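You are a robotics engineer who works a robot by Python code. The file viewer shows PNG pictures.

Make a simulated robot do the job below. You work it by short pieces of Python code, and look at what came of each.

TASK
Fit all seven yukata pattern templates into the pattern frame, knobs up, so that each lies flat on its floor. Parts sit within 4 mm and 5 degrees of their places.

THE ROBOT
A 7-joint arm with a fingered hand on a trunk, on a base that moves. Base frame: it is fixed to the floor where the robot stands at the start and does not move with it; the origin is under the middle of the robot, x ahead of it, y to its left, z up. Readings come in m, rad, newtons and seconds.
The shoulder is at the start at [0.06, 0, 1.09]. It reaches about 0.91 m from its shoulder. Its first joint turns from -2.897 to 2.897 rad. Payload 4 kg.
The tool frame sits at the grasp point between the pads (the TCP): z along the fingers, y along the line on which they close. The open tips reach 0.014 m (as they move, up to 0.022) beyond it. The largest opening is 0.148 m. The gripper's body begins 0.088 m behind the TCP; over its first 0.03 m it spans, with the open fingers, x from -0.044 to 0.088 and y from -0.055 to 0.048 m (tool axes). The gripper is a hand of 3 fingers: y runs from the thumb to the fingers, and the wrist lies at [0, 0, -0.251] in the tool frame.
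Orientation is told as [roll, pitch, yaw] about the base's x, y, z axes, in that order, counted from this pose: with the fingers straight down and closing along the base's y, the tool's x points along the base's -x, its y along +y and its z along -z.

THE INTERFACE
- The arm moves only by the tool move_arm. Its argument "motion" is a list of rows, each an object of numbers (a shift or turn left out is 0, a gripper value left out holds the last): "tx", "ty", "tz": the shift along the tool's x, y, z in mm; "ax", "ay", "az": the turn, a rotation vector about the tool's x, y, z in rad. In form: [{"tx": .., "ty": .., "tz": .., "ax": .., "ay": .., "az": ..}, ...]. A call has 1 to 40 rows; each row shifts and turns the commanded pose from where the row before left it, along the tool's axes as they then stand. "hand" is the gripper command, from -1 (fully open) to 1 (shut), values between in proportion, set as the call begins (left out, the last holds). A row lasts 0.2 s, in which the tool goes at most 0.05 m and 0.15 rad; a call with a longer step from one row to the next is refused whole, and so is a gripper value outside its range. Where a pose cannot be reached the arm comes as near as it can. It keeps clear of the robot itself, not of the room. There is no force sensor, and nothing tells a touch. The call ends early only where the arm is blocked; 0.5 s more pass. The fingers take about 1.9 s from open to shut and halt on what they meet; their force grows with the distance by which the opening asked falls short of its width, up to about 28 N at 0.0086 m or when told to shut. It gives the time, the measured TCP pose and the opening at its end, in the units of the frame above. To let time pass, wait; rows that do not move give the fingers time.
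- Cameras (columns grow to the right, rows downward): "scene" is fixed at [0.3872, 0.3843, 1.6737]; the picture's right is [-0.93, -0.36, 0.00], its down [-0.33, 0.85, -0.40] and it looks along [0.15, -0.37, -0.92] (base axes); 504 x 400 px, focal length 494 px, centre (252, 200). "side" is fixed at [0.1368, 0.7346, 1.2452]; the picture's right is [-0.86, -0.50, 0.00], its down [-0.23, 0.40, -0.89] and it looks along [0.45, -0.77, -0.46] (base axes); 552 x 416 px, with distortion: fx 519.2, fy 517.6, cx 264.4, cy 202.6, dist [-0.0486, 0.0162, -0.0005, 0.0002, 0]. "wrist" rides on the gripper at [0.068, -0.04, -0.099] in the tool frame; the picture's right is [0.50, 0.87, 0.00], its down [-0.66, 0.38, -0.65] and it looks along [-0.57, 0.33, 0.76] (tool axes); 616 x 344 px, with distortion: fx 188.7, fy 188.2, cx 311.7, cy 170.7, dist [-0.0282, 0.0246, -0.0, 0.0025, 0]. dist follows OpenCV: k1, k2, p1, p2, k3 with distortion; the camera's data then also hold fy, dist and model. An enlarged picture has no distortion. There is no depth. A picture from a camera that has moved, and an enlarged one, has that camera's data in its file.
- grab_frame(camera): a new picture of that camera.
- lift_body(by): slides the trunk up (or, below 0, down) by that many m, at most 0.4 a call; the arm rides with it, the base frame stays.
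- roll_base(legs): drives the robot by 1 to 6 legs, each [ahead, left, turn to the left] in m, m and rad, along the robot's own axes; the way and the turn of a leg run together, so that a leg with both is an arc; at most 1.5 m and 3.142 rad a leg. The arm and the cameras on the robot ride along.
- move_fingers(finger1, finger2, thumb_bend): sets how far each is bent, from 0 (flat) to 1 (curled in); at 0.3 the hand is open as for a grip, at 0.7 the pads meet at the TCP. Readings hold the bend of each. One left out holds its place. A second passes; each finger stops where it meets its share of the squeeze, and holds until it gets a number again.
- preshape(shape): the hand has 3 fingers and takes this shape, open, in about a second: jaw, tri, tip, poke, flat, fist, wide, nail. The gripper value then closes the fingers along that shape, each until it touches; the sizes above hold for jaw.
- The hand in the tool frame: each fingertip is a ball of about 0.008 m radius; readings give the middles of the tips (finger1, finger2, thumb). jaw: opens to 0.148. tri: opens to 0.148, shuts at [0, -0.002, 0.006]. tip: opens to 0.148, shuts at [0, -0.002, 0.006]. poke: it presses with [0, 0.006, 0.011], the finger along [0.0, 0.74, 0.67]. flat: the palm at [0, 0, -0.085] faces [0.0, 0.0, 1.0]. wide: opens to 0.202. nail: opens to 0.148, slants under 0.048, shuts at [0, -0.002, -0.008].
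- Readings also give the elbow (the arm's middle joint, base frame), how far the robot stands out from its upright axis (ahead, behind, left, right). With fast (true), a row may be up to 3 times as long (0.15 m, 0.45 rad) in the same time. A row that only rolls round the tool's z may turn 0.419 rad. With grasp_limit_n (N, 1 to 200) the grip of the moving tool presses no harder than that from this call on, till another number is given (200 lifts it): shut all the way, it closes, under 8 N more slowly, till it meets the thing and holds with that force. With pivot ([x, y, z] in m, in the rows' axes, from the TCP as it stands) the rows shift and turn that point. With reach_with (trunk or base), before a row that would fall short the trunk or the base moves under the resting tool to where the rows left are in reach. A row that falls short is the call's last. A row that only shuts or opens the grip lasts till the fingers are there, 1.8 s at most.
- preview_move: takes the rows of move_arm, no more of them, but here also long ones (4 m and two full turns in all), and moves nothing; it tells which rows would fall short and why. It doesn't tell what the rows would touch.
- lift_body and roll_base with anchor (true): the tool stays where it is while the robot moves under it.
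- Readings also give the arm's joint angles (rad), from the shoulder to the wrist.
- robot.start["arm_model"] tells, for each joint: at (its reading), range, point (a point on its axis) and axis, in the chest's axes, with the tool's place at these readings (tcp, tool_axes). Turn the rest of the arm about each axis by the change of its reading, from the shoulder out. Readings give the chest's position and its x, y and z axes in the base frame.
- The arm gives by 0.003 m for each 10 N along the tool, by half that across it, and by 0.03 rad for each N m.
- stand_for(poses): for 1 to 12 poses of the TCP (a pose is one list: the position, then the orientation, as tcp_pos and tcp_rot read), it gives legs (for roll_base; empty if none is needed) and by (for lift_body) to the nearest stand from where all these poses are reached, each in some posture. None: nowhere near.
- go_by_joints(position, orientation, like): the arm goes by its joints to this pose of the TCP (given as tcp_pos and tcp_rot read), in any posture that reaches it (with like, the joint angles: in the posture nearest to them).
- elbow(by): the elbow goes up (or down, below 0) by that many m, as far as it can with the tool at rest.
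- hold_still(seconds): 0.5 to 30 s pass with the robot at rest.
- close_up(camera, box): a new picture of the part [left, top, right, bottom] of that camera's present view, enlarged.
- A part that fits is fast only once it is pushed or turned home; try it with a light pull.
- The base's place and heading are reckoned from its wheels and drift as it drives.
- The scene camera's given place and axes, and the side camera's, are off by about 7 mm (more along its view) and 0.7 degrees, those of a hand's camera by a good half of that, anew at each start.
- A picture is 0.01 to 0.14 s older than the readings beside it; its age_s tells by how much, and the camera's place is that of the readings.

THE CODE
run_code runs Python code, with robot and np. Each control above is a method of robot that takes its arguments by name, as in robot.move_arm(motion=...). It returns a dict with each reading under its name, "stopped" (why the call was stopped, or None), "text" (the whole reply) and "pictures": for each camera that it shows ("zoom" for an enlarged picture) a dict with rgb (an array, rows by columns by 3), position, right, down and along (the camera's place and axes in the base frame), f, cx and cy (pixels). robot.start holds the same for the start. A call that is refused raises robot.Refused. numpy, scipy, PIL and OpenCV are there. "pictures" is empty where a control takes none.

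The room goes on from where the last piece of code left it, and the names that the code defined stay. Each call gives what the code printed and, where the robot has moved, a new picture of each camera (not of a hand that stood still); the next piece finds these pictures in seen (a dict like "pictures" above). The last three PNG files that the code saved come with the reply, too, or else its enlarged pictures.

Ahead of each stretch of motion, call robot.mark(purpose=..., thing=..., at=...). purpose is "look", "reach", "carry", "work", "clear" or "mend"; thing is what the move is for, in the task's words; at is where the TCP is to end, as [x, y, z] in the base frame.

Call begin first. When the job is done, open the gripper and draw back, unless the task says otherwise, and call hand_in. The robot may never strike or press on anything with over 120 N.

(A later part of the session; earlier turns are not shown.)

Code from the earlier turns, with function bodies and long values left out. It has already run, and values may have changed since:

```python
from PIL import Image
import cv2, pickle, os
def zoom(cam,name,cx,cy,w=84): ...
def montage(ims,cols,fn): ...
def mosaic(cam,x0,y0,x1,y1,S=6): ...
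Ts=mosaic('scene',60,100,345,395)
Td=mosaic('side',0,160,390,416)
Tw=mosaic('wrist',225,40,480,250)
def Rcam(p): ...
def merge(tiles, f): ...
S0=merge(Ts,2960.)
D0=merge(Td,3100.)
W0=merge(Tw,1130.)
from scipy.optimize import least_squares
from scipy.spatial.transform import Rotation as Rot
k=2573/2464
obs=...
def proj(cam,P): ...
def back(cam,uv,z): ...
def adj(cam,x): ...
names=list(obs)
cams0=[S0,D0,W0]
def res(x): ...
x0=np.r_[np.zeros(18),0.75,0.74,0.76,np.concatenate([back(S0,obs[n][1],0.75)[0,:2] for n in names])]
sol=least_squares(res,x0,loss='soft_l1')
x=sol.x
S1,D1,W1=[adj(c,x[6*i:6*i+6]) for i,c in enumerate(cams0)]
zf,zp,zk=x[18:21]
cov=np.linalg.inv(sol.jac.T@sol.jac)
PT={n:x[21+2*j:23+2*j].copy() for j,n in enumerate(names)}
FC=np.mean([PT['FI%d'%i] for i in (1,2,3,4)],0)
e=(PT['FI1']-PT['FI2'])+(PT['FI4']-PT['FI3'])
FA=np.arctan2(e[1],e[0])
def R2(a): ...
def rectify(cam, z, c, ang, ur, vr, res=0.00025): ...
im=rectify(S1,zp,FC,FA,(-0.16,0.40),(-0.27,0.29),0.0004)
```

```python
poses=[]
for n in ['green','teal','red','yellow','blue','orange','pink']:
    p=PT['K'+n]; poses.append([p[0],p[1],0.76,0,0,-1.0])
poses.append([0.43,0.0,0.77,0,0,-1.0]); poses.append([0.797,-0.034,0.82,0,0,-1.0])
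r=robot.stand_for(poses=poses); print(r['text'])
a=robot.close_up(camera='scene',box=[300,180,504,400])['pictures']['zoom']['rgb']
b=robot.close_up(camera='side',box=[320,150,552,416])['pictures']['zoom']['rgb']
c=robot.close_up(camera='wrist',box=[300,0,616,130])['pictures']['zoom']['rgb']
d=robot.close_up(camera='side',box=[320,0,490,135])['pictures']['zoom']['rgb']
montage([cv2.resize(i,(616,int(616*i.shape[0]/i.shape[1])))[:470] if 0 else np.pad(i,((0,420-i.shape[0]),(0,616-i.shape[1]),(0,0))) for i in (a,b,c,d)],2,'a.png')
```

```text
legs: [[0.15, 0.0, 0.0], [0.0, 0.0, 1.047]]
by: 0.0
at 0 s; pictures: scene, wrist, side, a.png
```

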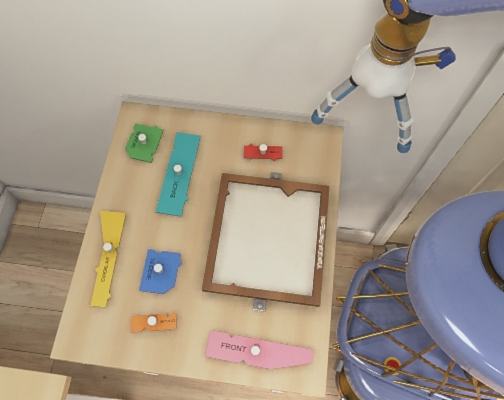

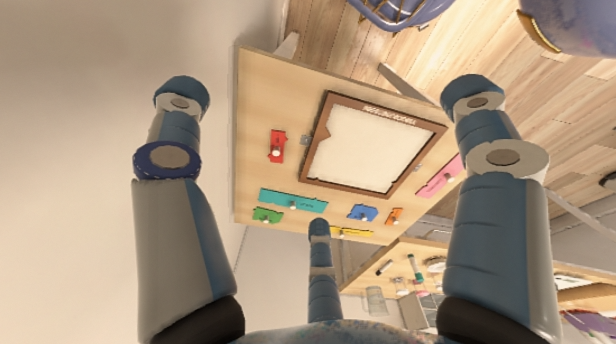

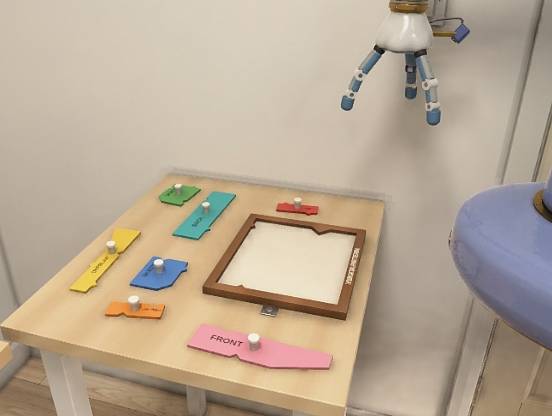

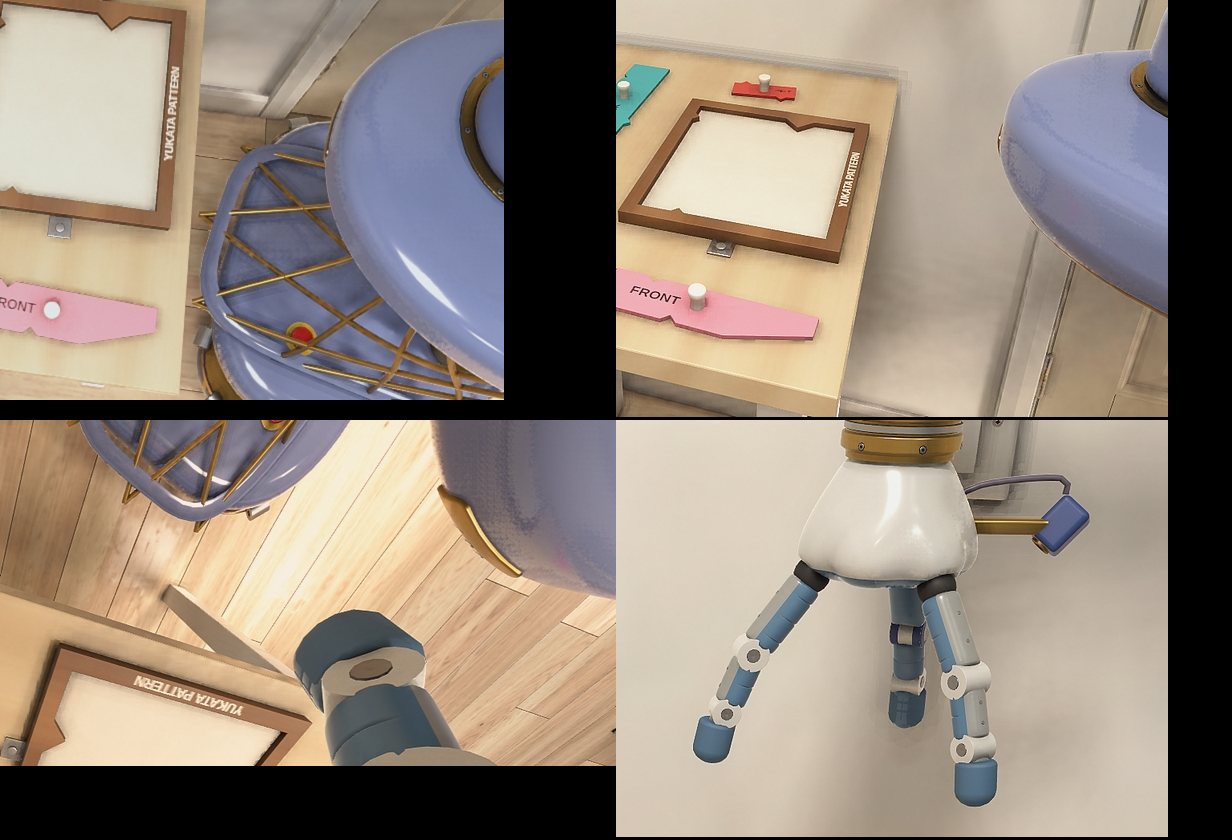

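```python
def rawray(name,cam1,uv):
    p=robot.start['pictures'][name]
    K=np.array([[p['f'],0,p['cx']],[0,p.get('fy',p['f']),p['cy']],[0,0,1]])
    n=cv2.undistortPoints(np.array([[uv]],float),K,np.array(p.get('dist',np.zeros(5)),float))[0,0]
    d=np.r_[n,1]@cam1['R']; return cam1['position'],d/np.linalg.norm(d)
def tri(rays):
    A=np.zeros((3,3));b=np.zeros(3)
    for o,d in rays:
        M=np.eye(3)-np.outer(d,d);A+=M;b+=M@o
    P=np.linalg.solve(A,b)
    return P,[round(float(np.linalg.norm(np.cross(P-o,d))),4) for o,d in rays]
print('emblem',tri([rawray('scene',S1,(408,263)),rawray('side',D1,(450,241)),rawray('wrist',W1,(545,35))]))
print('spike1',tri([rawray('scene',S1,(336,298)),rawray('wrist',W1,(364,25))]))
print('spike2',tri([rawray('scene',S1,(333,346)),rawray('wrist',W1,(398,35))]))
print('leg foot',back(W1,[(940,138),(920,180),(975,150)],0))
print('table corners',back(S1,[(375,9),(1700,160),(1590,1780)],0.742))
print('wall-floor',back(S1,[(0,637),(190,660),(1660,838),(1860,860)],0.0))
for P in back(S1,[(375,9),(1700,160),(1590,1780)],0.742).tolist()+back(S1,[(0,637),(190,660),(1660,838),(1860,860),(0,560),(1670,760)],0.0).tolist():
    print(R2(-FA)@(np.array(P[:2])-FC))
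for uv in [(418,22),(440,12),(455,0),(352,0),(362,18),(385,28)]:
    o,d=rawray('wrist',W1,uv)
    print(uv,[ (o+d*(z-o[2])/d[2]) for z in (0.05,0.15,0.3)])
def tool_R(rot):
    return Rot.from_euler('xyz',rot).as_matrix()@np.diag([-1,1,-1.])
def rows_to(p0,R0,p1,R1):
    t=R0.T@(np.array(p1)-p0)*1000; a=Rot.from_matrix(R0.T@R1).as_rotvec()
    return dict(tx=t[0],ty=t[1],tz=t[2],ax=a[0],ay=a[1],az=a[2])
p0=np.array(robot.start['tcp_pos']);R0=tool_R(robot.start['tcp_rot'])
for tgt in ([0.797,-0.034,0.76],[0.75,0.209,0.76],[0.72,-0.03,0.76],[0.70,-0.03,0.76],[0.33,0.0,0.77],[0.30,0.06,0.77]):
    r=robot.preview_move(motion=[rows_to(p0,R0,tgt,tool_R([0,0,-1.0]))]); print(tgt,r['text'])
```

```text
emblem (array([0.2213, 0.0595, 0.8545]), [0.0036, 0.0048, 0.0039])
spike1 (array([0.2664, 0.0167, 0.2917]), [0.0045, 0.0045])
spike2 (array([0.2306, 0.1418, 0.2773]), [0.0068, 0.0068])
leg foot [[0.3196 0.2536 0.    ]
 [0.3523 0.2612 0.    ]
 [0.3115 0.2859 0.    ]]
table corners [[ 0.8917 -0.1124  0.742 ]
 [ 0.4075 -0.2326  0.742 ]
 [ 0.2727  0.3103  0.742 ]]
wall-floor [[ 1.295  -0.0122  0.    ]
 [ 1.1793 -0.0415  0.    ]
 [ 0.3078 -0.262   0.    ]
 [ 0.1928 -0.2925  0.    ]]
[ 0.3645 -0.28  ]
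[-0.1344 -0.2796]
[-0.134   0.2797]
[ 0.78   -0.2802]
[ 0.6606 -0.2807]
[-0.2383 -0.2841]
[-0.3573 -0.2859]
[ 0.7947 -0.3306]
[-0.2412 -0.3345]
(418, 22) [array([0.1255, 0.2655, 0.05  ]), array([0.1433, 0.225 , 0.15  ]), array([0.17  , 0.1641, 0.3   ])]
(440, 12) [array([0.0604, 0.3183, 0.05  ]), array([0.0844, 0.2727, 0.15  ]), array([0.1205, 0.2042, 0.3   ])]
(455, 0) [array([0.0104, 0.3377, 0.05  ]), array([0.0392, 0.2902, 0.15  ]), array([0.0826, 0.2189, 0.3   ])]
(352, 0) [array([ 0.2097, -0.0264,  0.05  ]), array([ 0.2194, -0.0388,  0.15  ]), array([ 0.2339, -0.0575,  0.3   ])]
(362, 18) [array([0.2332, 0.0463, 0.05  ]), array([0.2407, 0.0268, 0.15  ]), array([ 0.2518, -0.0024,  0.3   ])]
(385, 28) [array([0.2098, 0.1566, 0.05  ]), array([0.2195, 0.1266, 0.15  ]), array([0.234 , 0.0814, 0.3   ])]
[0.797, -0.034, 0.76] would fall short: row 1 (row 1: the arm is stretched; short by 0.09 m and 0.192 rad; no clear posture reaches the last pose from here; it does with the base 0.2 m ahead and 0.0 to the left; with reach_with the robot looks for a place from which the rows are in reach)
fingertips at the last pose, as now bent (base frame): [[0.793, 0.049, 0.754], [0.869, -0.071, 0.753], [0.728, -0.078, 0.754]]
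[0.75, 0.209, 0.76] would fall short: row 1 (row 1: the arm is stretched; short by 0.071 m and 0.122 rad; no clear posture reaches the last pose from here; it does with the base 0.2 m ahead and 0.0 to the left; it does with the tool turned by [0.279, -0.436, 0.0] rad about the base axes; with reach_with the robot looks for a place from which the rows are in reach)
fingertips at the last pose, as now bent (base frame): [[0.746, 0.292, 0.754], [0.822, 0.172, 0.754], [0.681, 0.165, 0.754]]
[0.72, -0.03, 0.76] every row is in reach
fingertips at the last pose, as now bent (base frame): [[0.716, 0.053, 0.754], [0.792, -0.067, 0.754], [0.651, -0.074, 0.754]]
[0.7, -0.03, 0.76] every row is in reach
fingertips at the last pose, as now bent (base frame): [[0.696, 0.053, 0.754], [0.772, -0.067, 0.754], [0.631, -0.074, 0.754]]
[0.33, 0.0, 0.77] every row is in reach
fingertips at the last pose, as now bent (base frame): [[0.326, 0.082, 0.764], [0.402, -0.037, 0.764], [0.261, -0.044, 0.764]]
[0.3, 0.06, 0.77] would fall short: row 1 (row 1: joint 4 at its end (1 is at the shoulder); short by 0.053 m and 0.175 rad; the last pose is in reach with the trunk moved by 0.05 m; with reach_with the robot looks for a place from which the rows are in reach)
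fingertips at the last pose, as now bent (base frame): [[0.296, 0.142, 0.764], [0.372, 0.023, 0.764], [0.231, 0.016, 0.764]]
at 0 s; pictures: scene, wrist, side
```

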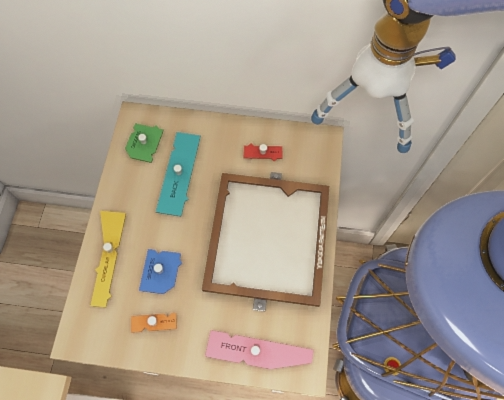

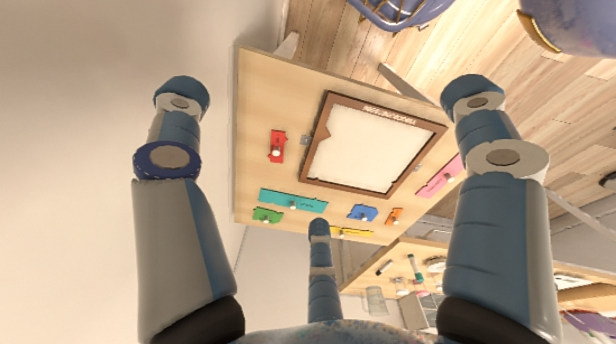

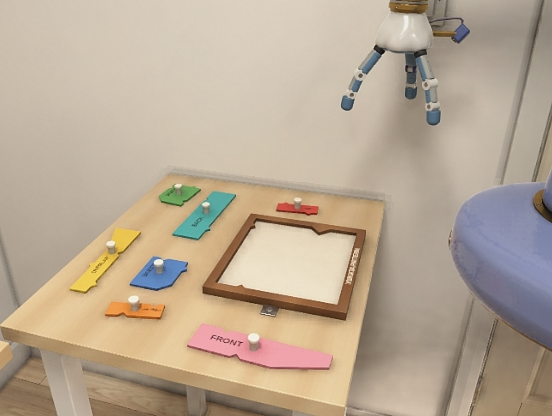

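```python
Sb=merge(mosaic('scene',310,215,504,400,S=3),1480.)
Wb=merge(mosaic('wrist',260,0,520,100,S=4),750.)
Db=merge(mosaic('side',150,300,552,416,S=3),1550.)
for m,c in ((Sb,S1),(Wb,W1),(Db,D1)): m['position']=c['position']; m['R']=c['R']
Image.fromarray(Sb['rgb']).save('a.png');Image.fromarray(Wb['rgb']).save('b.png');Image.fromarray(Db['rgb']).save('c.png')
print(Sb['rgb'].shape,Wb['rgb'].shape,Db['rgb'].shape)
```

```text
(554, 581, 3) (655, 1157, 3) (428, 1223, 3)
at 0 s; pictures: a.png, b.png, c.png
```

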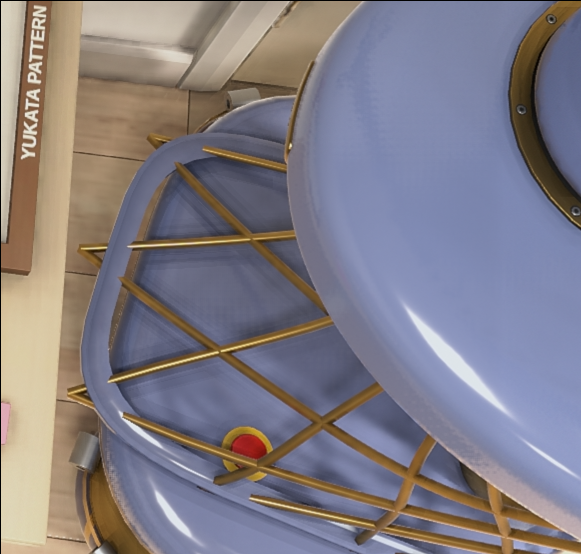

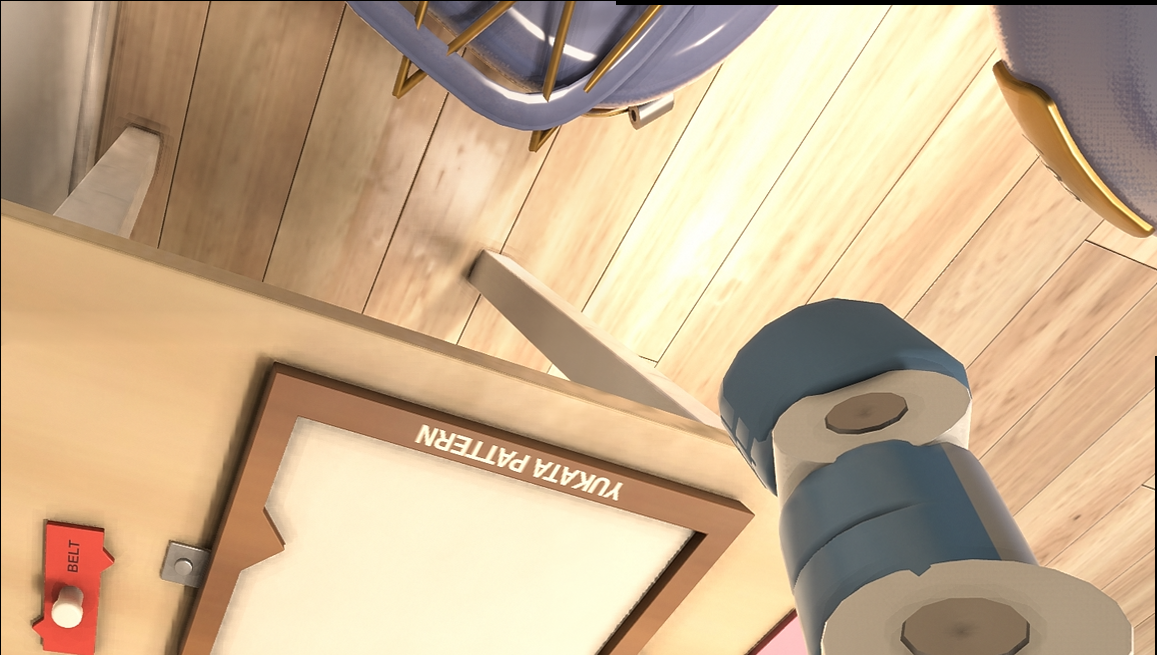

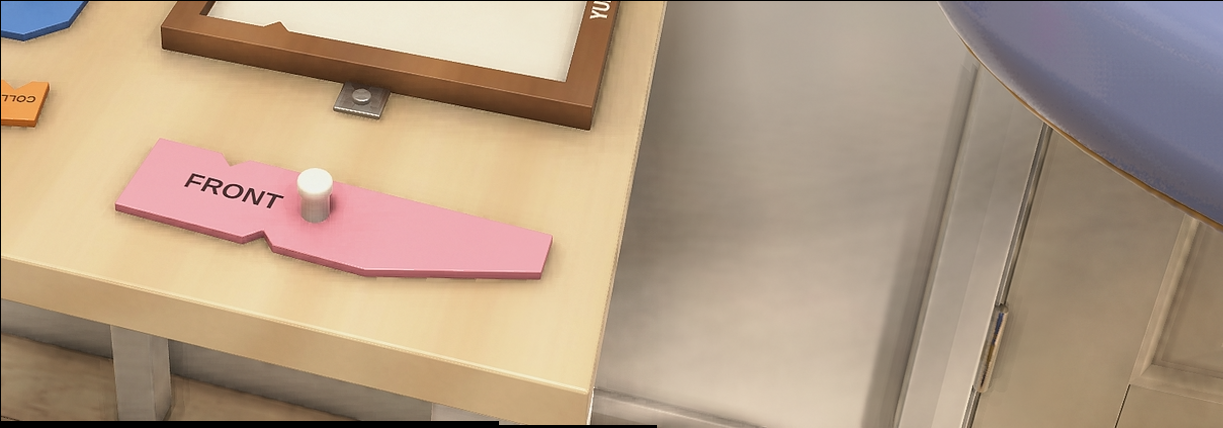

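```python
def ray(cam,uv):
    d=np.r_[(uv[0]-cam['cx'])/cam['f'],(uv[1]-cam['cy'])/cam['f'],1]@cam['R']; return cam['position'],d/np.linalg.norm(d)
def rob(P): return np.r_[R2(-FA)@np.array(P[:2]),P[2]]
for n,a,b in [('spike1',(79,247),(398,97)),('spike2',(68,392),(534,150)),('roller end',(79,468),(668,108)),('roller',(85,452),(652,112)),('estop',(248,451),None),('emb top',(314,62),(997,64)),('emb2',(288,162),(1145,235))]:
    if b is None: continue
    P,e=tri([ray(Sb,a),ray(Wb,b)]); print(n,P,rob(P),e)
for uv in [(483,250),(470,275),(503,253),(130,127),(160,135)]:
    P=back(Wb,uv,0)[0]; print('leg',P,rob(P))
for uv in [(240,98),(100,550),(78,500),(150,138)]:
    for z in (0.07,0.12): 
        P=back(Sb,uv,z)[0]; print(uv,P,rob(P))
print(rob(np.r_[FC,0]))
```

```text
spike1 [0.2673 0.0073 0.2645] [ 0.2612 -0.0576  0.2645] [0.001, 0.001]
spike2 [0.2357 0.1387 0.2609] [0.2622 0.0776 0.2609] [0.0011, 0.0011]
roller end [0.1873 0.2009 0.3017] [0.2302 0.1497 0.3017] [0.0249, 0.0249]
roller [0.192  0.188  0.3084] [0.2318 0.136  0.3084] [0.0201, 0.0201]
emb top [0.2217 0.0106 0.8559] [ 0.2177 -0.0433  0.8559] [0.0001, 0.0001]
emb2 [0.2225 0.0777 0.8625] [0.2347 0.0216 0.8625] [0.0005, 0.0005]
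leg [0.3191 0.2529 0.    ] [0.3708 0.1683 0.    ]
leg [0.349  0.2585 0.    ] [0.4012 0.1664 0.    ]
leg [0.3089 0.2775 0.    ] [0.3668 0.1946 0.    ]
leg [ 0.4296 -0.1942  0.    ] [ 0.3699 -0.2923  0.    ]
leg [ 0.4188 -0.1603  0.    ] [ 0.3677 -0.2568  0.    ]
(240, 98) [ 0.1335 -0.2745  0.07  ] [ 0.0632 -0.2987  0.07  ]
(240, 98) [ 0.1413 -0.254   0.12  ] [ 0.0757 -0.2806  0.12  ]
(100, 550) [0.1398 0.2406 0.07  ] [0.1938 0.1997 0.07  ]
(100, 550) [0.1474 0.2451 0.12  ] [0.2023 0.2022 0.12  ]
(78, 500) [0.1748 0.2034 0.07  ] [0.2188 0.1552 0.07  ]
(78, 500) [0.1813 0.2091 0.12  ] [0.2265 0.1591 0.12  ]
(150, 138) [ 0.2153 -0.1917  0.07  ] [ 0.1626 -0.238   0.07  ]
(150, 138) [ 0.2206 -0.1737  0.12  ] [ 0.1721 -0.2219  0.12  ]
[ 0.4737 -0.0446  0.    ]
at 0 s; pictures: none, as the robot has not moved
```

```python
def crop(im,x0,y0,w,h,s):
    return cv2.resize(im[y0:y0+h,x0:x0+w],None,fx=s,fy=s,interpolation=cv2.INTER_CUBIC)
montage([crop(S0['rgb'],650,540,150,170,4),crop(D0['rgb'],1160,360,150,170,4),crop(W0['rgb'],250,530,150,170,4),
crop(S0['rgb'],960,430,150,170,4),crop(D0['rgb'],1470,800-30,150,170,4) if 0 else crop(D0['rgb'],1470,1020,150,170,4),crop(W0['rgb'],900,820,150,170,4)],3,'a.png')
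```

```text
at 0 s; pictures: a.png
```

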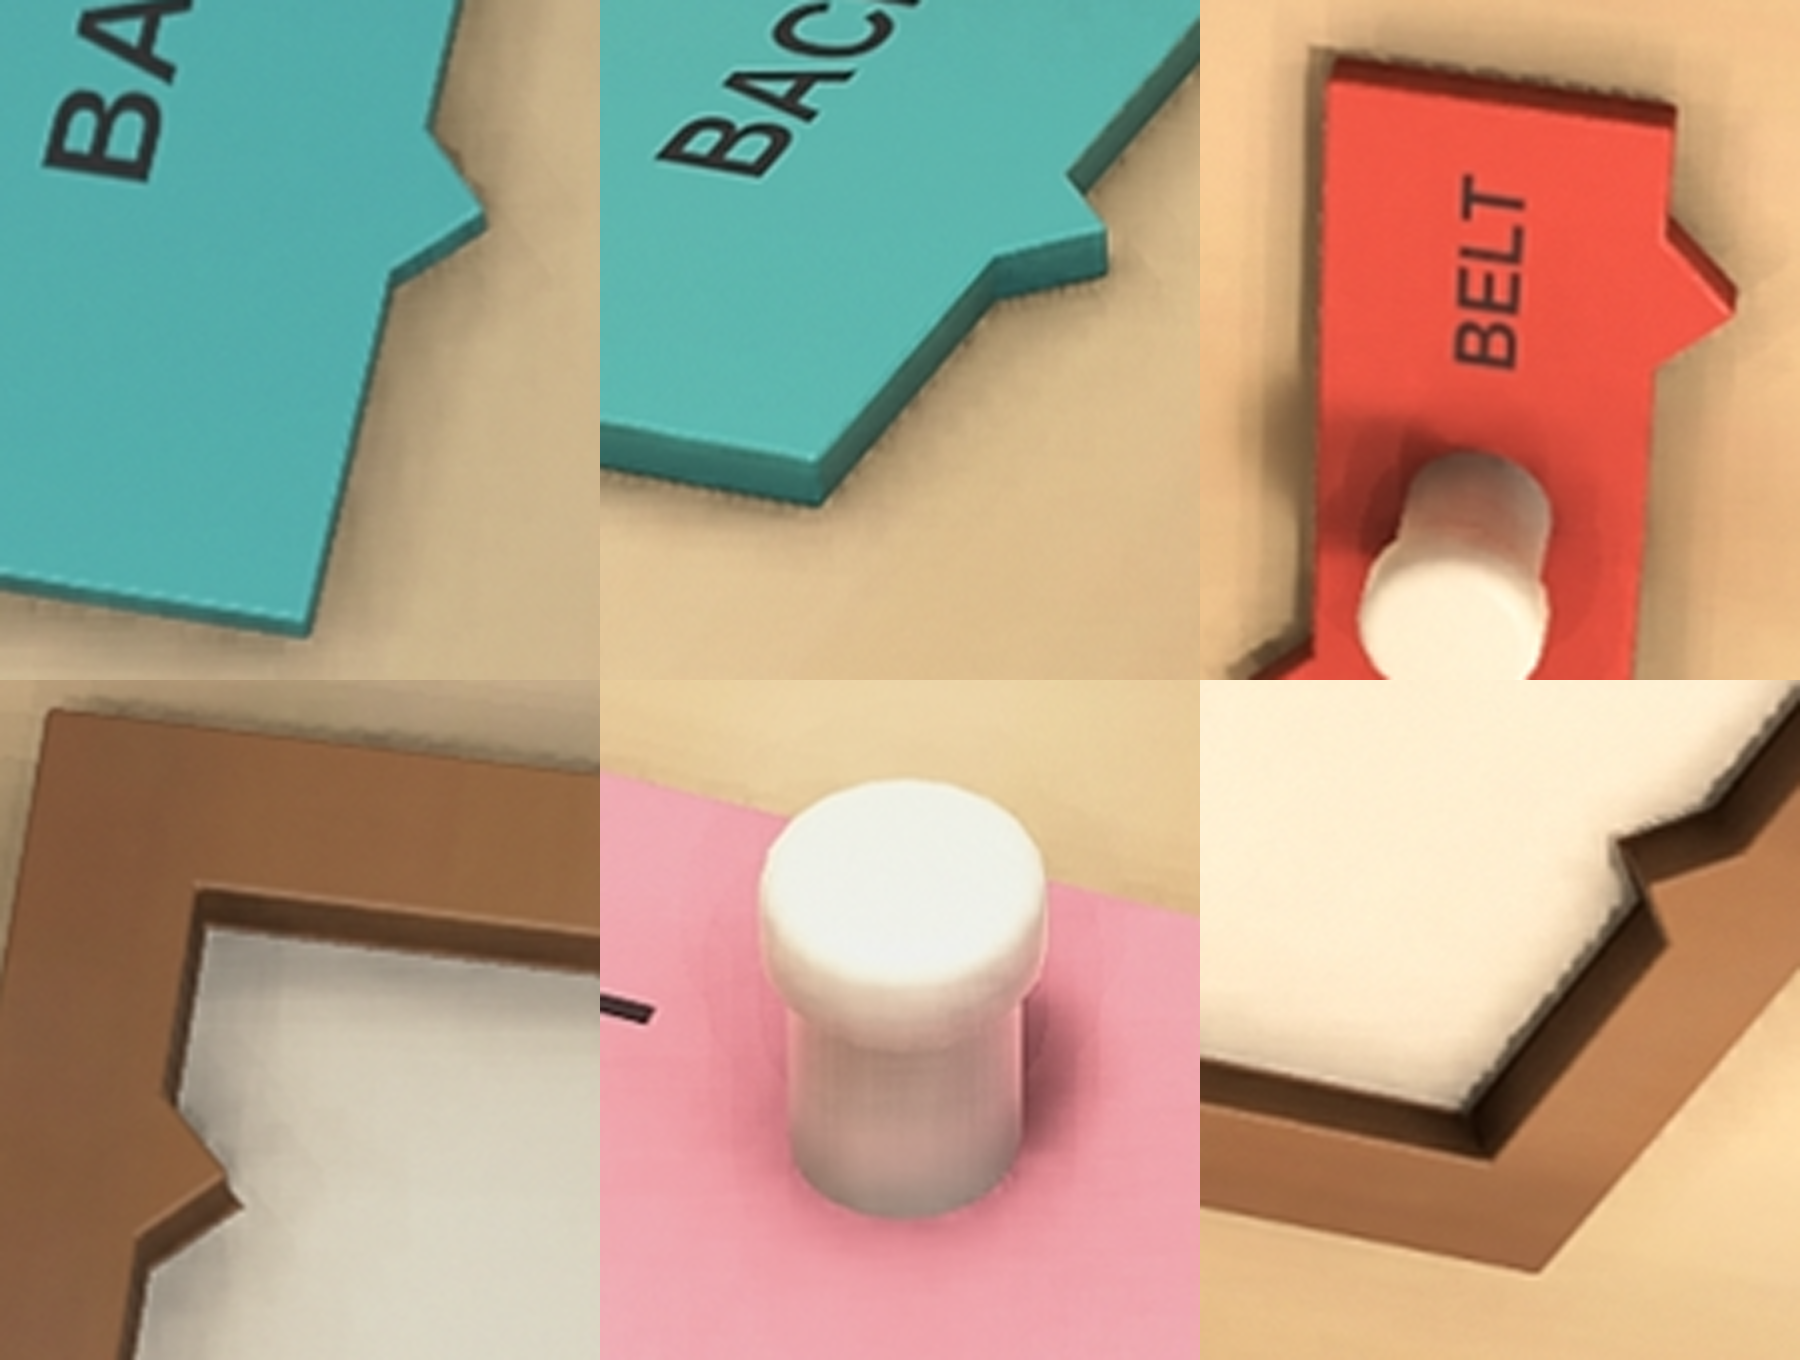

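```python
lib=r'''
import numpy as np, cv2
from scipy.ndimage import map_coordinates, gaussian_filter1d
def ccw(P):
    a=np.sum(P[:,0]*np.roll(P[:,1],-1)-P[:,1]*np.roll(P[:,0],-1))
    return P if a>0 else P[::-1].copy()
def proj(cam,P):
    P=np.atleast_2d(P); q=(P-cam['position'])@cam['R'].T
    return np.c_[cam['f']*q[:,0]/q[:,2]+cam['cx'],cam['f']*q[:,1]/q[:,2]+cam['cy']]
def profiles(cam,uv,n,t,rng,step=0.5,al=(-2,-1,0,1,2)):
    s=np.arange(-rng,rng+1e-6,step)
    pts=uv[:,None,None,:]+s[None,:,None,None]*n+np.array(al)[None,None,:,None]*t-0.5
    sh=pts.shape
    o=cv2.remap(cam['rgb'].astype(np.float32) if 'flt' not in cam else cam['flt'],pts[...,0].reshape(sh[0],-1).astype(np.float32),pts[...,1].reshape(sh[0],-1).astype(np.float32),cv2.INTER_LINEAR,borderValue=0)
    return s,o.reshape(sh[:3]+(3,)).mean(2)
def unit(v): return v/np.maximum(np.linalg.norm(v,axis=-1,keepdims=True),1e-9)
def hue(c):
    c=np.asarray(c,float); return np.degrees(np.arctan2(np.sqrt(3)*(c[...,1]-c[...,2]),2*c[...,0]-c[...,1]-c[...,2]))
def sat(c):
    c=np.asarray(c,float); return (c.max(-1)-c.min(-1))/np.maximum(c.max(-1),1)
def measure(cam,top,bot,ok,search=3.0,ds=0.002,margin=0.0012,use_bot=True,mask=None,minthick=4.5):
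    """top,bot: Nx3 vertices, material to the left of travel seen from above. ok(colour)->bool. returns rows (edge,kind,u,v,frac)"""
    if 'flt' not in cam: cam['flt']=cam['rgb'].astype(np.float32)
    H,W=cam['rgb'].shape[:2]; out=[]; N=len(top)
    up=unit((top-bot).mean(0))
    for i in range(N):
        a,b=top[i],top[(i+1)%N]; L=np.linalg.norm(b-a); e=(b-a)/L; nout=np.cross(e,up)
        m=max(int((L-2*margin)/ds),1); fr=(margin+(np.arange(m)+0.5)*(L-2*margin)/m)/L
        Pt=a+fr[:,None]*(b-a); Pb=bot[i]+fr[:,None]*(bot[(i+1)%N]-bot[i])
        dep=(Pt-cam['position'])@cam['R'][2]
        if dep.min()<0.02: continue
        ut=proj(cam,Pt); ub=proj(cam,Pb)
        t=unit(proj(cam,Pt[:1]+e*1e-3)[0]-ut[0]); n=np.array([-t[1],t[0]])
        if (proj(cam,Pt[:1]+nout*1e-3)[0]-ut[0])@n<0: n=-n
        th=(ub-ut)@n
        for kind,uv in ((0,ut),(1,ub)):
            if kind==0: sel=(th<0.7)|(th>minthick)
            else: sel=(th>minthick)&use_bot
            sel=sel&(uv[:,0]>12)&(uv[:,0]<W-12)&(uv[:,1]>12)&(uv[:,1]<H-12)
            if not sel.any(): continue
            s,pr=profiles(cam,uv[sel],n,t,search+4)
            for p,u,f_,h in zip(pr,uv[sel],fr[sel],th[sel]):
                if p.max(1).min()<3: continue
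                g=gaussian_filter1d(p,1.0,axis=0,order=1)*2
                if kind==0 and h>0.7: gm=np.maximum(-g.sum(1)/np.sqrt(3),0)
                elif kind==0: gm=np.linalg.norm(g,axis=1)
                else:
                    bg=unit(p[-1]); w=p[int(len(s)//2-min(h/2,search+3)*2)]; w=unit(w-bg*(w@bg)); gm=np.maximum(-g@w,0)
                sr=min(search,max(h*0.6,2)) if h>0.7 else search
                idx=np.where(np.abs(s)<=sr)[0]; j=idx[np.argmax(gm[idx])]
                if j==idx[0] or j==idx[-1] or gm[j]<(6 if kind==0 else 3): continue
                y0,y1,y2=gm[j-1:j+2]; d=0.5*(y0-y2)/(y0-2*y1+y2-1e-9)
                if not ok(p[max(j-5,0)],kind,p[min(j+5,len(s)-1)],h): continue
                q=u+n*(s[j]+d*0.5)
                if mask is not None and mask(q): continue
                out.append((i,kind,q[0],q[1],f_))
    return np.array(out).reshape(-1,5)
def lineres(cam,top,bot,M):
    if len(M)==0: return np.zeros(0)
    N=len(top); i=M[:,0].astype(int); k=M[:,1:2]
    A=top[i]*(1-k)+bot[i]*k; B=top[(i+1)%N]*(1-k)+bot[(i+1)%N]*k
    P=A+(B-A)*M[:,4:5]
    a=proj(cam,P); t=unit(proj(cam,P+unit(B-A)*1e-3)-a); d=M[:,2:4]-a
    return t[:,0]*d[:,1]-t[:,1]*d[:,0]
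'''
open('lib.py','w').write(lib); exec(lib)
raw=dict(
teal=[(783,417),(1141,430),(1158,447),(1176,431),(1262,434),(1257,566),(895,554),(878,570),(861,553),(779,550)],
yellow=[(279,212),(435,207),(452,189),(469,205),(575,201),(754,137),(759,268),(582,274),(564,258),(548,275),(351,283),(335,300),(317,284),(281,285)],
green=[(1123,178),(1221,189),(1236,207),(1256,193),(1286,197),(1275,301),(1289,317),(1271,333),(1268,359),(1122,343),(1107,323),(1087,339),(1060,336),(1074,218)],
blue=[(378,422),(587,422),(587,457),(570,475),(587,492),(587,584),(554,584),(537,600),(520,584),(423,584),(378,540)],
orange=[(184,431),(256,414),(288,563),(275,583),(295,597),(299,616),(228,632),(201,510),(214,488),(194,476)],
pink=[(124,784),(242,790),(238,870),(220,888),(236,906),(217,1266),(158,1263),(108,1082),(114,974),(132,958),(116,940)],
red=[(1153,817),(1225,808),(1228,830),(1246,845),(1232,863),(1249,1014),(1177,1022),(1174,996),(1156,981),(1170,962)])
def r2w(p):
    p=np.array(p,float); return np.c_[0.40-p[:,1]*0.0004,0.29-p[:,0]*0.0004]@R2(FA).T+FC
POLY={n:ccw(r2w(p)) for n,p in raw.items()}
fi=back(S1,[(1009,482),(1324,520),(1368,573),(1425,533),(1568,550),(1516,1176),(1061,1116),(1043,1094),(1019,1110),(906,1096),(994,570),(1016,556),(1001,535)],zf)[:,:2]
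POLY['fin']=ccw(fi)[::-1].copy()
POLY['fout']=ccw(np.array([PT['FO%d'%i] for i in (1,2,3,4)]))
for cn,c in (('S',S1),('D',D1),('W',W1)):
    print(cn,end=': ')
    for n,P in POLY.items():
        if n=='fin': continue
        q=P.mean(0)*0.35+P[0]*0.65 if n!='fout' else (PT['FO1']+PT['FI1'])/2
        u=proj(c,np.r_[q,zp if n!='fout' else zf])[0].astype(int); col=c['rgb'][u[1],u[0]]
        print(n,col,int(hue(col)),round(float(sat(col)),2),end='; ')
    print()
```

```text
S: teal [ 83 172 170] 178 0.52; yellow [221 204  99] 52 0.55; green [101 161  92] 113 0.43; blue [ 96 136 197] -143 0.51; orange [223 154  89] 29 0.6; pink [222 171 183] -13 0.23; red [188  68  58] 3 0.69; fout [129  86  58] 23 0.55; 
D: teal [ 94 183 174] 174 0.49; yellow [240 215  98] 50 0.59; green [116 171  98] 106 0.43; blue [100 141 198] -144 0.49; orange [227 137  59] 27 0.74; pink [239 170 178] -6 0.29; red [208  81  67] 5 0.68; fout [139  92  60] 23 0.57; 
W: teal [102 194 176] 169 0.47; yellow [246 210  96] 46 0.61; green [124 180  97] 101 0.46; blue [106 140 188] -144 0.44; orange [163 113  79] 23 0.52; pink [255 186 186] 0 0.27; red [230  82  65] 5 0.72; fout [155  98  62] 22 0.6;
at 0 s; pictures: none, as the robot has not moved
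```

```python
HUE=dict(teal=(174,16,0.3),yellow=(49,8,0.45),green=(106,18,0.28),blue=(-144,10,0.38),orange=(28,8,0.53),pink=(-6,16,0.15),red=(4,10,0.55),fin=(23,8,0.45),fout=(23,8,0.45))
def okf(n):
    h0,dh,s0=HUE[n]
    def isc(c): return abs((hue(c)-h0+180)%360-180)<dh and sat(c)>s0
    def ok(c,kind,co,th):
        if not isc(c): return False
        if kind==0 and th>0.7: return abs((hue(co)-h0+180)%360-180)<dh+10
        return True
    return ok
PN=['teal','pink','yellow','blue','green','red','orange']
ALL=PN+['fin','fout']
def unpack(x):
    cs=[adj(c,x[6*i:6*i+6]) for i,c in enumerate(cams0)]
    zt,tp,hf,hfl=x[18:22]; j=22; G={}
    for n in ALL:
        m=len(POLY[n]); P=x[j:j+2*m].reshape(m,2); j+=2*m
        z1,z0=(zt+tp,zt) if n in PN else ((zt+hf,zt+hfl) if n=='fin' else (zt+hf,zt))
        G[n]=(np.c_[P,np.full(m,z1)],np.c_[P,np.full(m,z0)])
    return cs,G
xx=np.r_[x[:18],zp-0.005,0.005,0.015,0.008,np.concatenate([POLY[n].ravel() for n in ALL])]
xi=xx.copy()
for it,sr in enumerate((5,4,3,2.5)):
    cs,G=unpack(xx)
    MM={(i,n):measure(cs[i],*G[n],okf(n),search=sr,ds=0.0015) for i in range(3) for n in ALL}
    def res(x):
        cs,G=unpack(x); r=[lineres(cs[i],*G[n],M)/0.5 for (i,n),M in MM.items()]
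        for i,(sp,s_) in enumerate([(0.005,0.008),(0.005,0.008),(0.003,0.005)]):
            r+=[x[6*i:6*i+3]/sp,x[6*i+3:6*i+6]/s_]
        r.append((x[22:]-xi[22:])/0.01)
        return np.concatenate(r)
    sol=least_squares(res,xx,loss='soft_l1',x_scale=0.001,max_nfev=15); xx=sol.x
    print(it,len(sol.fun),np.median(np.abs(sol.fun))*0.5,xx[18:22])
print(xx[:18].reshape(3,6))
cs,G=unpack(xx)
for (i,n),M in MM.items():
    r=lineres(cs[i],*G[n],M); print(i,n,len(r),np.round([np.median(r[M[:,1]==k]) if (M[:,1]==k).any() else np.nan for k in (0,1)],2),round(float(np.std(r)),2),end=' | ')
```

```text
0 8902 0.20425151032464223 [0.7438 0.0041 0.0143 0.0069]
1 8569 0.20832543777105034 [0.7438 0.0042 0.0143 0.0069]
2 8623 0.20880312227478115 [0.7438 0.0042 0.0143 0.0069]
3 8696 0.2107670788849126 [0.7438 0.0042 0.0143 0.0069]
[[-0.0023 -0.0003  0.0033  0.0005  0.003   0.0011]
 [ 0.0006 -0.0013 -0.0025 -0.0047  0.0017  0.0028]
 [ 0.0003  0.0003 -0.0002  0.0008 -0.0038 -0.0022]]
0 teal 164 [ 0.  -0.5] 0.18 | 0 pink 171 [-0.19   nan] 0.14 | 0 yellow 165 [-0.18 -0.14] 0.16 | 0 blue 96 [0.01  nan] 0.24 | 0 green 162 [ 0.09 -0.2 ] 0.24 | 0 red 158 [-0.01 -0.3 ] 0.25 | 0 orange 56 [-0.14   nan] 0.6 | 0 fin 293 [-0.11  0.59] 0.48 | 0 fout 700 [ 0.27 -0.07] 0.39 | 1 teal 355 [ 0.04 -0.31] 0.25 | 1 pink 389 [ 0.13 -0.03] 0.33 | 1 yellow 401 [ 0.16 -0.1 ] 0.25 | 1 blue 223 [ 0.06 -0.17] 0.26 | 1 green 222 [0.02 0.1 ] 0.26 | 1 red 159 [0.19 0.01] 0.17 | 1 orange 196 [0.12 0.09] 0.25 | 1 fin 790 [ 0.01 -0.03] 0.55 | 1 fout 761 [-0.04  0.28] 0.4 | 2 teal 367 [ 0.07 -1.15] 0.51 | 2 pink 271 [-0.22  0.05] 0.29 | 2 yellow 181 [0.08  nan] 0.25 | 2 blue 143 [-0.1  -1.37] 0.39 | 2 green 206 [-0.07 -0.5 ] 0.32 | 2 red 119 [-0.01  0.11] 0.33 | 2 orange 184 [-0.34 -0.01] 0.27 | 2 fin 774 [-0.07 -0.11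] 0.3 | 2 fout 778 [-0.18  0.26] 0.36 |
at 0 s; pictures: none, as the robot has not moved
```

```python
S2,D2,W2=cs
ZT,TP,HF,HFL=xx[18:22]
def main_angle(P,a0):
    E=np.roll(P,-1,0)-P; L=np.linalg.norm(E,axis=1); a=(np.arctan2(E[:,1],E[:,0])-a0+np.pi/4)%(np.pi/2)-np.pi/4
    ok=(np.abs(a)<0.25)&(L>0.02); m=np.median(a[ok]); ok&=np.abs(a-m)<0.03
    return a0+np.sum(a[ok]*L[ok]**3)/np.sum(L[ok]**3)
FA=main_angle(G['fout'][0][:,:2],FA); FC=G['fout'][0][:,:2].mean(0)
print(FC,np.degrees(FA))
LOC={};POSE0={}
for n in ('fin','fout'):
    LOC[n]=(G[n][0][:,:2]-FC)@R2(FA); print(n,np.round(LOC[n]*1000,2).tolist())
# knob centres: fit cap disc in scene + side
def knob_top(n,cams,p0):
    return p0
turn=dict(teal=90,yellow=90,pink=180,blue=180,green=180,red=84,orange=-102)
for n in PN:
    P=G[n][0][:,:2]
    a=main_angle(P,FA-np.radians(turn[n]))
    K,e=tri([ray(c,np.array(o)*(k if i==1 else 1)) for i,(c,o) in enumerate(zip(cs,obs['K'+n][1:]))])
    x_,y_=P.T; cr=x_*np.roll(y_,-1)-y_*np.roll(x_,-1); cen=np.array([np.sum((x_+np.roll(x_,-1))*cr),np.sum((y_+np.roll(y_,-1))*cr)])/(3*cr.sum())
    LOC[n]=(P-K[:2])@R2(a); POSE0[n]=(K[:2].copy(),a)
    print(n,'knob',K,'centroid-knob',np.round((cen-K[:2])@R2(a)*1000,2),'turn',round(np.degrees(FA-a),2),'size',np.round(np.ptp(LOC[n],axis=0)*1000,2))
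    print('   ',np.round(LOC[n]*1000,2).tolist())
```

```text
[0.4705 0.0713] 13.914283747316626
fin [[96.18, -108.38], [-12.21, -108.35], [-30.11, -90.43], [-48.04, -108.34], [-96.48, -108.32], [-96.57, 108.26], [47.07, 108.45], [53.94, 101.44], [61.01, 108.41], [96.28, 108.42], [96.26, -75.05], [89.42, -81.88], [96.35, -88.97]]
fout [[111.83, 123.73], [-111.84, 123.7], [-111.8, -123.69], [111.8, -123.74]]
teal knob [0.6962 0.0054 0.766 ] centroid-knob [-0.85 -0.08] turn 91.98 size [191.06  59.78]
    [[-95.85, -26.28], [-63.04, -26.46], [-56.29, -32.99], [-49.56, -26.47], [95.14, -26.39], [95.22, 26.79], [61.05, 26.74], [53.74, 19.71], [46.52, 26.71], [-95.82, 26.78]]
pink knob [0.4151 0.2841 0.7667] centroid-knob [0.91 0.21] turn 182.9 size [190.8   47.35]
    [[-25.0, -24.92], [-18.08, -17.81], [-10.62, -25.07], [32.19, -25.02], [103.28, -1.42], [103.11, 22.1], [-40.81, 22.13], [-48.0, 15.11], [-55.61, 22.24], [-87.53, 22.27], [-87.43, -24.97]]
yellow knob [0.7505 0.2093 0.7663] centroid-knob [-7.72  2.45] turn 87.87 size [191.42  59.49]
    [[-112.0, -15.12], [-97.16, -15.05], [-90.34, -21.89], [-83.3, -14.94], [-5.16, -14.96], [1.7, -8.09], [9.21, -15.34], [79.36, -15.39], [79.33, 37.6], [8.6, 14.06], [-35.16, 14.01], [-42.31, 20.7], [-49.0, 14.15], [-112.06, 14.1]]
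blue knob [0.6412 0.2112 0.7664] centroid-knob [ 0.29 -1.38] turn 179.8 size [71.85 83.16]
    [[15.51, -43.69], [33.34, -25.77], [33.47, 12.96], [39.89, 19.7], [33.58, 26.21], [33.2, 39.15], [-3.4, 39.19], [-10.2, 32.02], [-17.72, 39.1], [-31.97, 39.38], [-31.96, -43.79]]
green knob [ 0.7976 -0.034   0.766 ] centroid-knob [-0.34 -0.52] turn 186.53 size [65.22 89.87]
    [[-16.17, -43.49], [31.27, -43.6], [31.2, -33.2], [24.22, -26.21], [31.39, -18.66], [31.29, 39.46], [20.34, 39.58], [13.85, 46.28], [6.86, 39.55], [-33.83, 39.6], [-33.81, 26.16], [-26.27, 20.34], [-33.8, 12.69], [-33.79, -26.3]]
red knob [ 0.5489 -0.1054  0.7666] centroid-knob [-0.05  0.31] turn 83.4 size [42.77 83.32]
    [[-14.66, -17.06], [-21.39, -23.88], [-14.69, -30.66], [-14.7, -41.42], [14.52, -41.39], [14.55, 19.39], [21.38, 26.32], [14.57, 33.15], [14.69, 41.9], [-14.68, 41.89]]
orange knob [0.609  0.3047 0.7665] centroid-knob [ 0.31 -0.31] turn -102.35 size [29.42 83.35]
    [[14.83, -23.02], [7.66, -16.15], [14.86, -8.84], [14.94, 41.54], [-14.48, 41.49], [-14.03, 33.0], [-7.13, 26.07], [-14.28, 18.5], [-14.29, -41.81], [14.91, -41.57]]
at 0 s; pictures: none, as the robot has not moved
```

```python
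def offset(P,d):
    # move every edge by d to its left (into the material)
    E=unit(np.roll(P,-1,0)-P); N=np.c_[-E[:,1],E[:,0]]; Np=np.roll(N,1,0)
    return P+d*(N+Np)/(1+np.sum(N*Np,1))[:,None]
NOM=dict(
teal=[(-96,54),(-63,54),(-56,47),(-49,54),(96,54),(96,108),(61,108),(54,101),(47,108),(-96,108)],
pink=[(-96,6),(-33,6),(-26,13),(-19,6),(24,6),(96,30),(96,54),(-49,54),(-56,47),(-63,54),(-96,54)],
yellow=[(-96,-24),(-81,-24),(-74,-31),(-67,-24),(11,-24),(18,-17),(25,-24),(96,-24),(96,30),(24,6),(-19,6),(-26,13),(-33,6),(-96,6)],
blue=[(-96,-108),(-48,-108),(-30,-90),(-30,-51),(-23,-44),(-30,-37),(-30,-24),(-67,-24),(-74,-31),(-81,-24),(-96,-24)],
green=[(-12,-108),(36,-108),(36,-97),(29,-90),(36,-83),(36,-24),(25,-24),(18,-17),(11,-24),(-30,-24),(-30,-37),(-23,-44),(-30,-51),(-30,-90)],
red=[(36,-108),(66,-108),(66,-47),(73,-40),(66,-33),(66,-24),(36,-24),(36,-83),(29,-90),(36,-97)],
orange=[(66,-108),(96,-108),(96,-89),(89,-82),(96,-75),(96,-24),(66,-24),(66,-33),(73,-40),(66,-47)])
from scipy.spatial import cKDTree
MOD={};KN={}
for n in PN:
    Pm=offset(ccw(np.array(NOM[n],float)),0.4)/1000
    L=LOC[n]; t=Pm.mean(0)-L.mean(0)
    for _ in range(3):
        d,i=cKDTree(Pm).query(L+t); t=t+np.median(Pm[i]-(L+t),0)
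    print(n,'knob at',np.round(t*1000,2),'max dev',np.round(d.max()*1000,2),'median',np.round(np.median(d)*1000,2))
    KN[n]=t; MOD[n]=Pm-t
FIN=offset(ccw(np.array([(96,-108),(-12,-108),(-30,-90),(-48,-108),(-96,-108),(-96,108),(47,108),(54,101),(61,108),(96,108),(96,-75),(89,-82),(96,-89)],float))[::-1],0.4)/1000
print(np.round(FIN*1000,2).tolist())
FOUT=ccw(np.array([(111.8,123.75),(-111.8,123.75),(-111.8,-123.75),(111.8,-123.75)])/1000)
robot.mark(purpose='reach',thing='BACK template',at=[0.47,-0.093,0.99])
r=robot.roll_base(legs=[[0.092,0.025,0]]); print(r['text']); last=r
```

```text
teal knob at [ 0.27 80.82] max dev 0.26 median 0.12
pink knob at [-8.02 31.38] max dev 0.53 median 0.16
yellow knob at [16.26 -8.47] max dev 0.79 median 0.22
blue knob at [-63.64 -63.7 ] max dev 0.47 median 0.21
green knob at [  4.22 -63.96] max dev 0.97 median 0.17
red knob at [ 51.06 -66.22] max dev 0.17 median 0.09
orange knob at [ 80.69 -65.92] max dev 0.28 median 0.14
[[96.4, -108.4], [-12.17, -108.4], [-30.0, -90.57], [-47.83, -108.4], [-96.4, -108.4], [-96.4, 108.4], [47.17, 108.4], [54.0, 101.57], [60.83, 108.4], [96.4, 108.4], [96.4, -75.17], [89.57, -82.0], [96.4, -88.83]]
clock: 1.3
tcp_pos: [0.4693, -0.0949, 0.9912]
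tcp_rot: [-0.002, -0.001, -0.002]
finger_gap: 0.1477
shape: jaw
bend: [0.3, 0.3, 0.3]
fingertips: [[0.0708, 0.0406, 0.0059], [-0.071, 0.0409, 0.0058], [0.0003, -0.0819, 0.0054]]
joint angles: [0.178, 0.098, -0.185, 2.176, 0.023, 0.869, -1.948]
elbow: [0.219, 0.0065, 1.4197]
trunk travel left (down, up): [-0.525, 0.065]
robot x, y, heading: [0.0916, 0.0229, -0.004]
stands out: [0.46, 0.331, 0.328, 0.288]
chest position: [0.092, 0.0239, 1.0899]
chest axes: [[1.0, -0.0017, 0.0007], [0.0017, 1.0, 0.0004], [-0.0007, -0.0004, 1.0]]
at 1 s; pictures: scene, wrist, side
```

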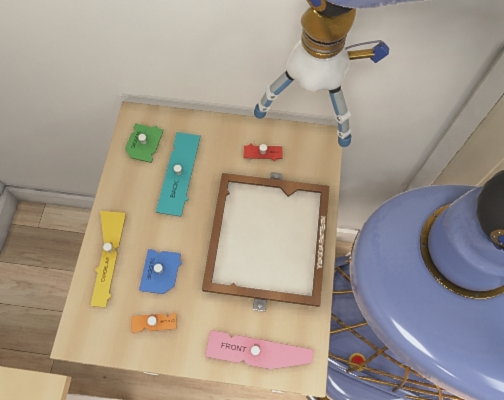

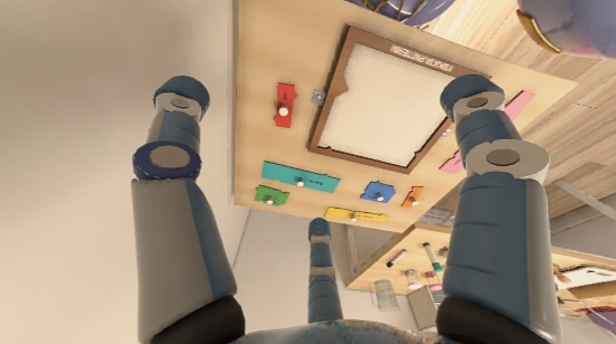

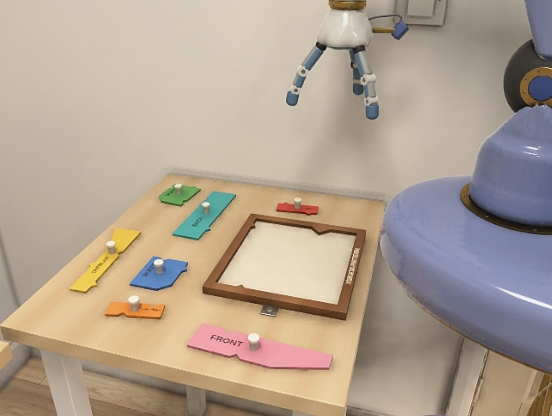

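```python
def T4(R,p):
    T=np.eye(4); T[:3,:3]=R; T[:3,3]=p; return T
def Rz(a): return Rot.from_euler('z',a).as_matrix()
def camT(c): return T4(c['R'].T,c['position'])
def setT(c,T):
    c=dict(c); c['R']=T[:3,:3].T.copy(); c['position']=T[:3,3].copy(); return c
def dT(x): return T4(Rot.from_rotvec(x[3:6]).as_matrix(),x[:3])
inv=np.linalg.inv
TH=0.0041
# object pose: 4x4, origin on the top face at the knob axis
def geom(n,T):
    if n=='fin': P,h=FIN,HF-HFL
    elif n=='fout': P,h=FOUT,HF
    else: P,h=MOD[n],TH
    top=np.c_[P,np.zeros(len(P))]@T[:3,:3].T+T[:3,3]
    return top,top-h*T[:3,2]
OBJ={n:T4(Rz(POSE0[n][1]),np.r_[POSE0[n][0],ZT+TH]) for n in PN}
OBJ['fin']=OBJ['fout']=T4(Rz(FA),np.r_[FC,ZT+HF])
def fit(cams,free_cams,free_objs,objs,searches=(8,5,3,2.5),verbose=True,use_bot=True,ds=0.0015,prior_cam=0.02,skip=()):
    """cams: dict name->cam; free_objs: dict name->dof (3 or 6); returns new cams, new poses"""
    cams=dict(cams); O=dict(OBJ)
    for c in cams.values():
        if 'flt' not in c: c['flt']=c['rgb'].astype(np.float32)
    def apply(x):
        j=0; cc=dict(cams); oo=dict(O)
        for cn in free_cams: cc[cn]=setT(cams[cn],camT(cams[cn])@dT(x[j:j+6])); j+=6
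        for n,d in free_objs.items():
            oo[n]=O[n]@dT(x[j:j+6] if d==6 else np.r_[x[j:j+2],0,0,0,x[j+2]]); j+=d
            if n=='fin': oo['fout']=oo['fin']
        return cc,oo
    nx=6*len(free_cams)+sum(free_objs.values()); x=np.zeros(nx)
    for sr in searches:
        cc,oo=apply(x)
        MM={(cn,n):measure(c,*geom(n,oo[n]),okf(n),search=sr,ds=ds,use_bot=use_bot) for cn,c in cc.items() for n in objs if (cn in free_cams or n in free_objs or (n=='fout' and 'fin' in free_objs)) and (cn,n) not in skip}
        def res(x):
            cc,oo=apply(x)
            return np.concatenate([lineres(cc[cn],*geom(n,oo[n]),M)*np.where(M[:,1]==1,0.5,1)/0.4 for (cn,n),M in MM.items()]+[x/prior_cam])
        s=least_squares(res,x,loss='cauchy' if sr<6 else 'soft_l1',f_scale=max(1.0,sr/3),x_scale=0.001,max_nfev=25); x=s.x
    cc,oo=apply(x)
    if verbose:
        print('fit:',' '.join('%s/%s:%d(%.2f)'%(cn,n,len(M),np.median(np.abs(lineres(cc[cn],*geom(n,oo[n]),M)))) for (cn,n),M in MM.items() if len(M)))
    fit.MM=MM; fit.cov=np.linalg.inv(s.jac.T@s.jac)
    return cc,oo
def overlay(c,oo,objs,fn=None,cn=None,scale=1.0,box=None):
    im=c['rgb'].copy()
    for n in objs:
        top,bot=geom(n,oo[n])
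        if ((top-c['position'])@c['R'][2]).min()<0.01: continue
        cv2.polylines(im,[np.round((proj(c,top)-0.5)*16).astype(np.int32)],True,(0,0,255),1,cv2.LINE_AA,4)
        if cn is not None and (cn,n) in fit.MM:
            for m in fit.MM[(cn,n)]: cv2.circle(im,(int(m[2]),int(m[3])),2,(0,255,0) if m[1]==0 else (255,255,0),-1)
    if box is not None: im=im[box[1]:box[3],box[0]:box[2]]
    if scale!=1: im=cv2.resize(im,None,fx=scale,fy=scale,interpolation=cv2.INTER_AREA)
    if fn: Image.fromarray(im).save(fn)
    return im
cc,oo=fit(dict(S=S2,D=D2,W=W2),['D','W'],{**{n:3 for n in PN},'fin':3},ALL,searches=(3,2.5))
OBJ=oo; S3,D3,W3=cc['S'],cc['D'],cc['W']
TS,TD=camT(S3),camT(D3)
for n in ALL: print(n,OBJ[n][:3,3],np.degrees(np.arctan2(OBJ[n][1,0],OBJ[n][0,0])))
X=inv(camT(W0))@camT(W3); TWR=np.eye(4)
Wm=merge(mosaic('wrist',240,10,540,235),1130.)
Tn=camT(Wm)
cc,oo=fit(dict(W=setT(Wm,TWR@Tn@X)),['W'],{},ALL,searches=(14,8,5,3,2.5))
print(camT(cc['W'])@inv(Tn@X))
print(camT(cc['W'])[:3,3]-(Tn@X)[:3,3])
CAL=[(Tn,camT(cc['W']))]
overlay(cc['W'],oo,ALL,'a.png','W')
```

```text
fit: S/teal:164(0.10) S/pink:171(0.24) S/yellow:167(0.18) S/blue:97(0.10) S/green:163(0.12) S/red:158(0.16) S/orange:68(0.31) S/fin:297(0.48) S/fout:697(0.36) D/teal:356(0.08) D/pink:391(0.18) D/yellow:399(0.27) D/blue:224(0.18) D/green:220(0.20) D/red:159(0.09) D/orange:197(0.19) D/fin:790(0.26) D/fout:758(0.32) W/teal:362(0.16) W/pink:273(0.21) W/yellow:181(0.10) W/blue:145(0.10) W/green:208(0.18) W/red:120(0.17) W/orange:183(0.24) W/fin:774(0.20) W/fout:776(0.20)
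teal [0.6962 0.0054 0.7479] -78.06163891565733
pink [0.415  0.2842 0.7479] -169.03929784644245
yellow [0.7503 0.2093 0.7479] -74.10463753836497
blue [0.6412 0.2112 0.7479] -165.90212180480418
green [ 0.7976 -0.034   0.7479] -172.67876467460607
red [ 0.5489 -0.1055  0.7479] -69.48001521243955
orange [0.609  0.3047 0.7479] 116.22581029165872
fin [0.4704 0.0713 0.7582] 13.920087255431081
fout [0.4704 0.0713 0.7582] 13.920087255431081
fit: W/teal:310(0.11) W/pink:202(0.30) W/yellow:239(0.13) W/blue:173(0.16) W/green:214(0.16) W/red:126(0.26) W/orange:187(0.28) W/fin:679(0.39) W/fout:403(0.09)
[[ 1.      0.0012  0.0013 -0.0002]
 [-0.0012  1.      0.0006  0.0022]
 [-0.0013 -0.0006  1.      0.0008]
 [ 0.      0.      0.      1.    ]]
[0.001  0.0024 0.0003]
at 1 s; pictures: none, as the robot has not moved
```

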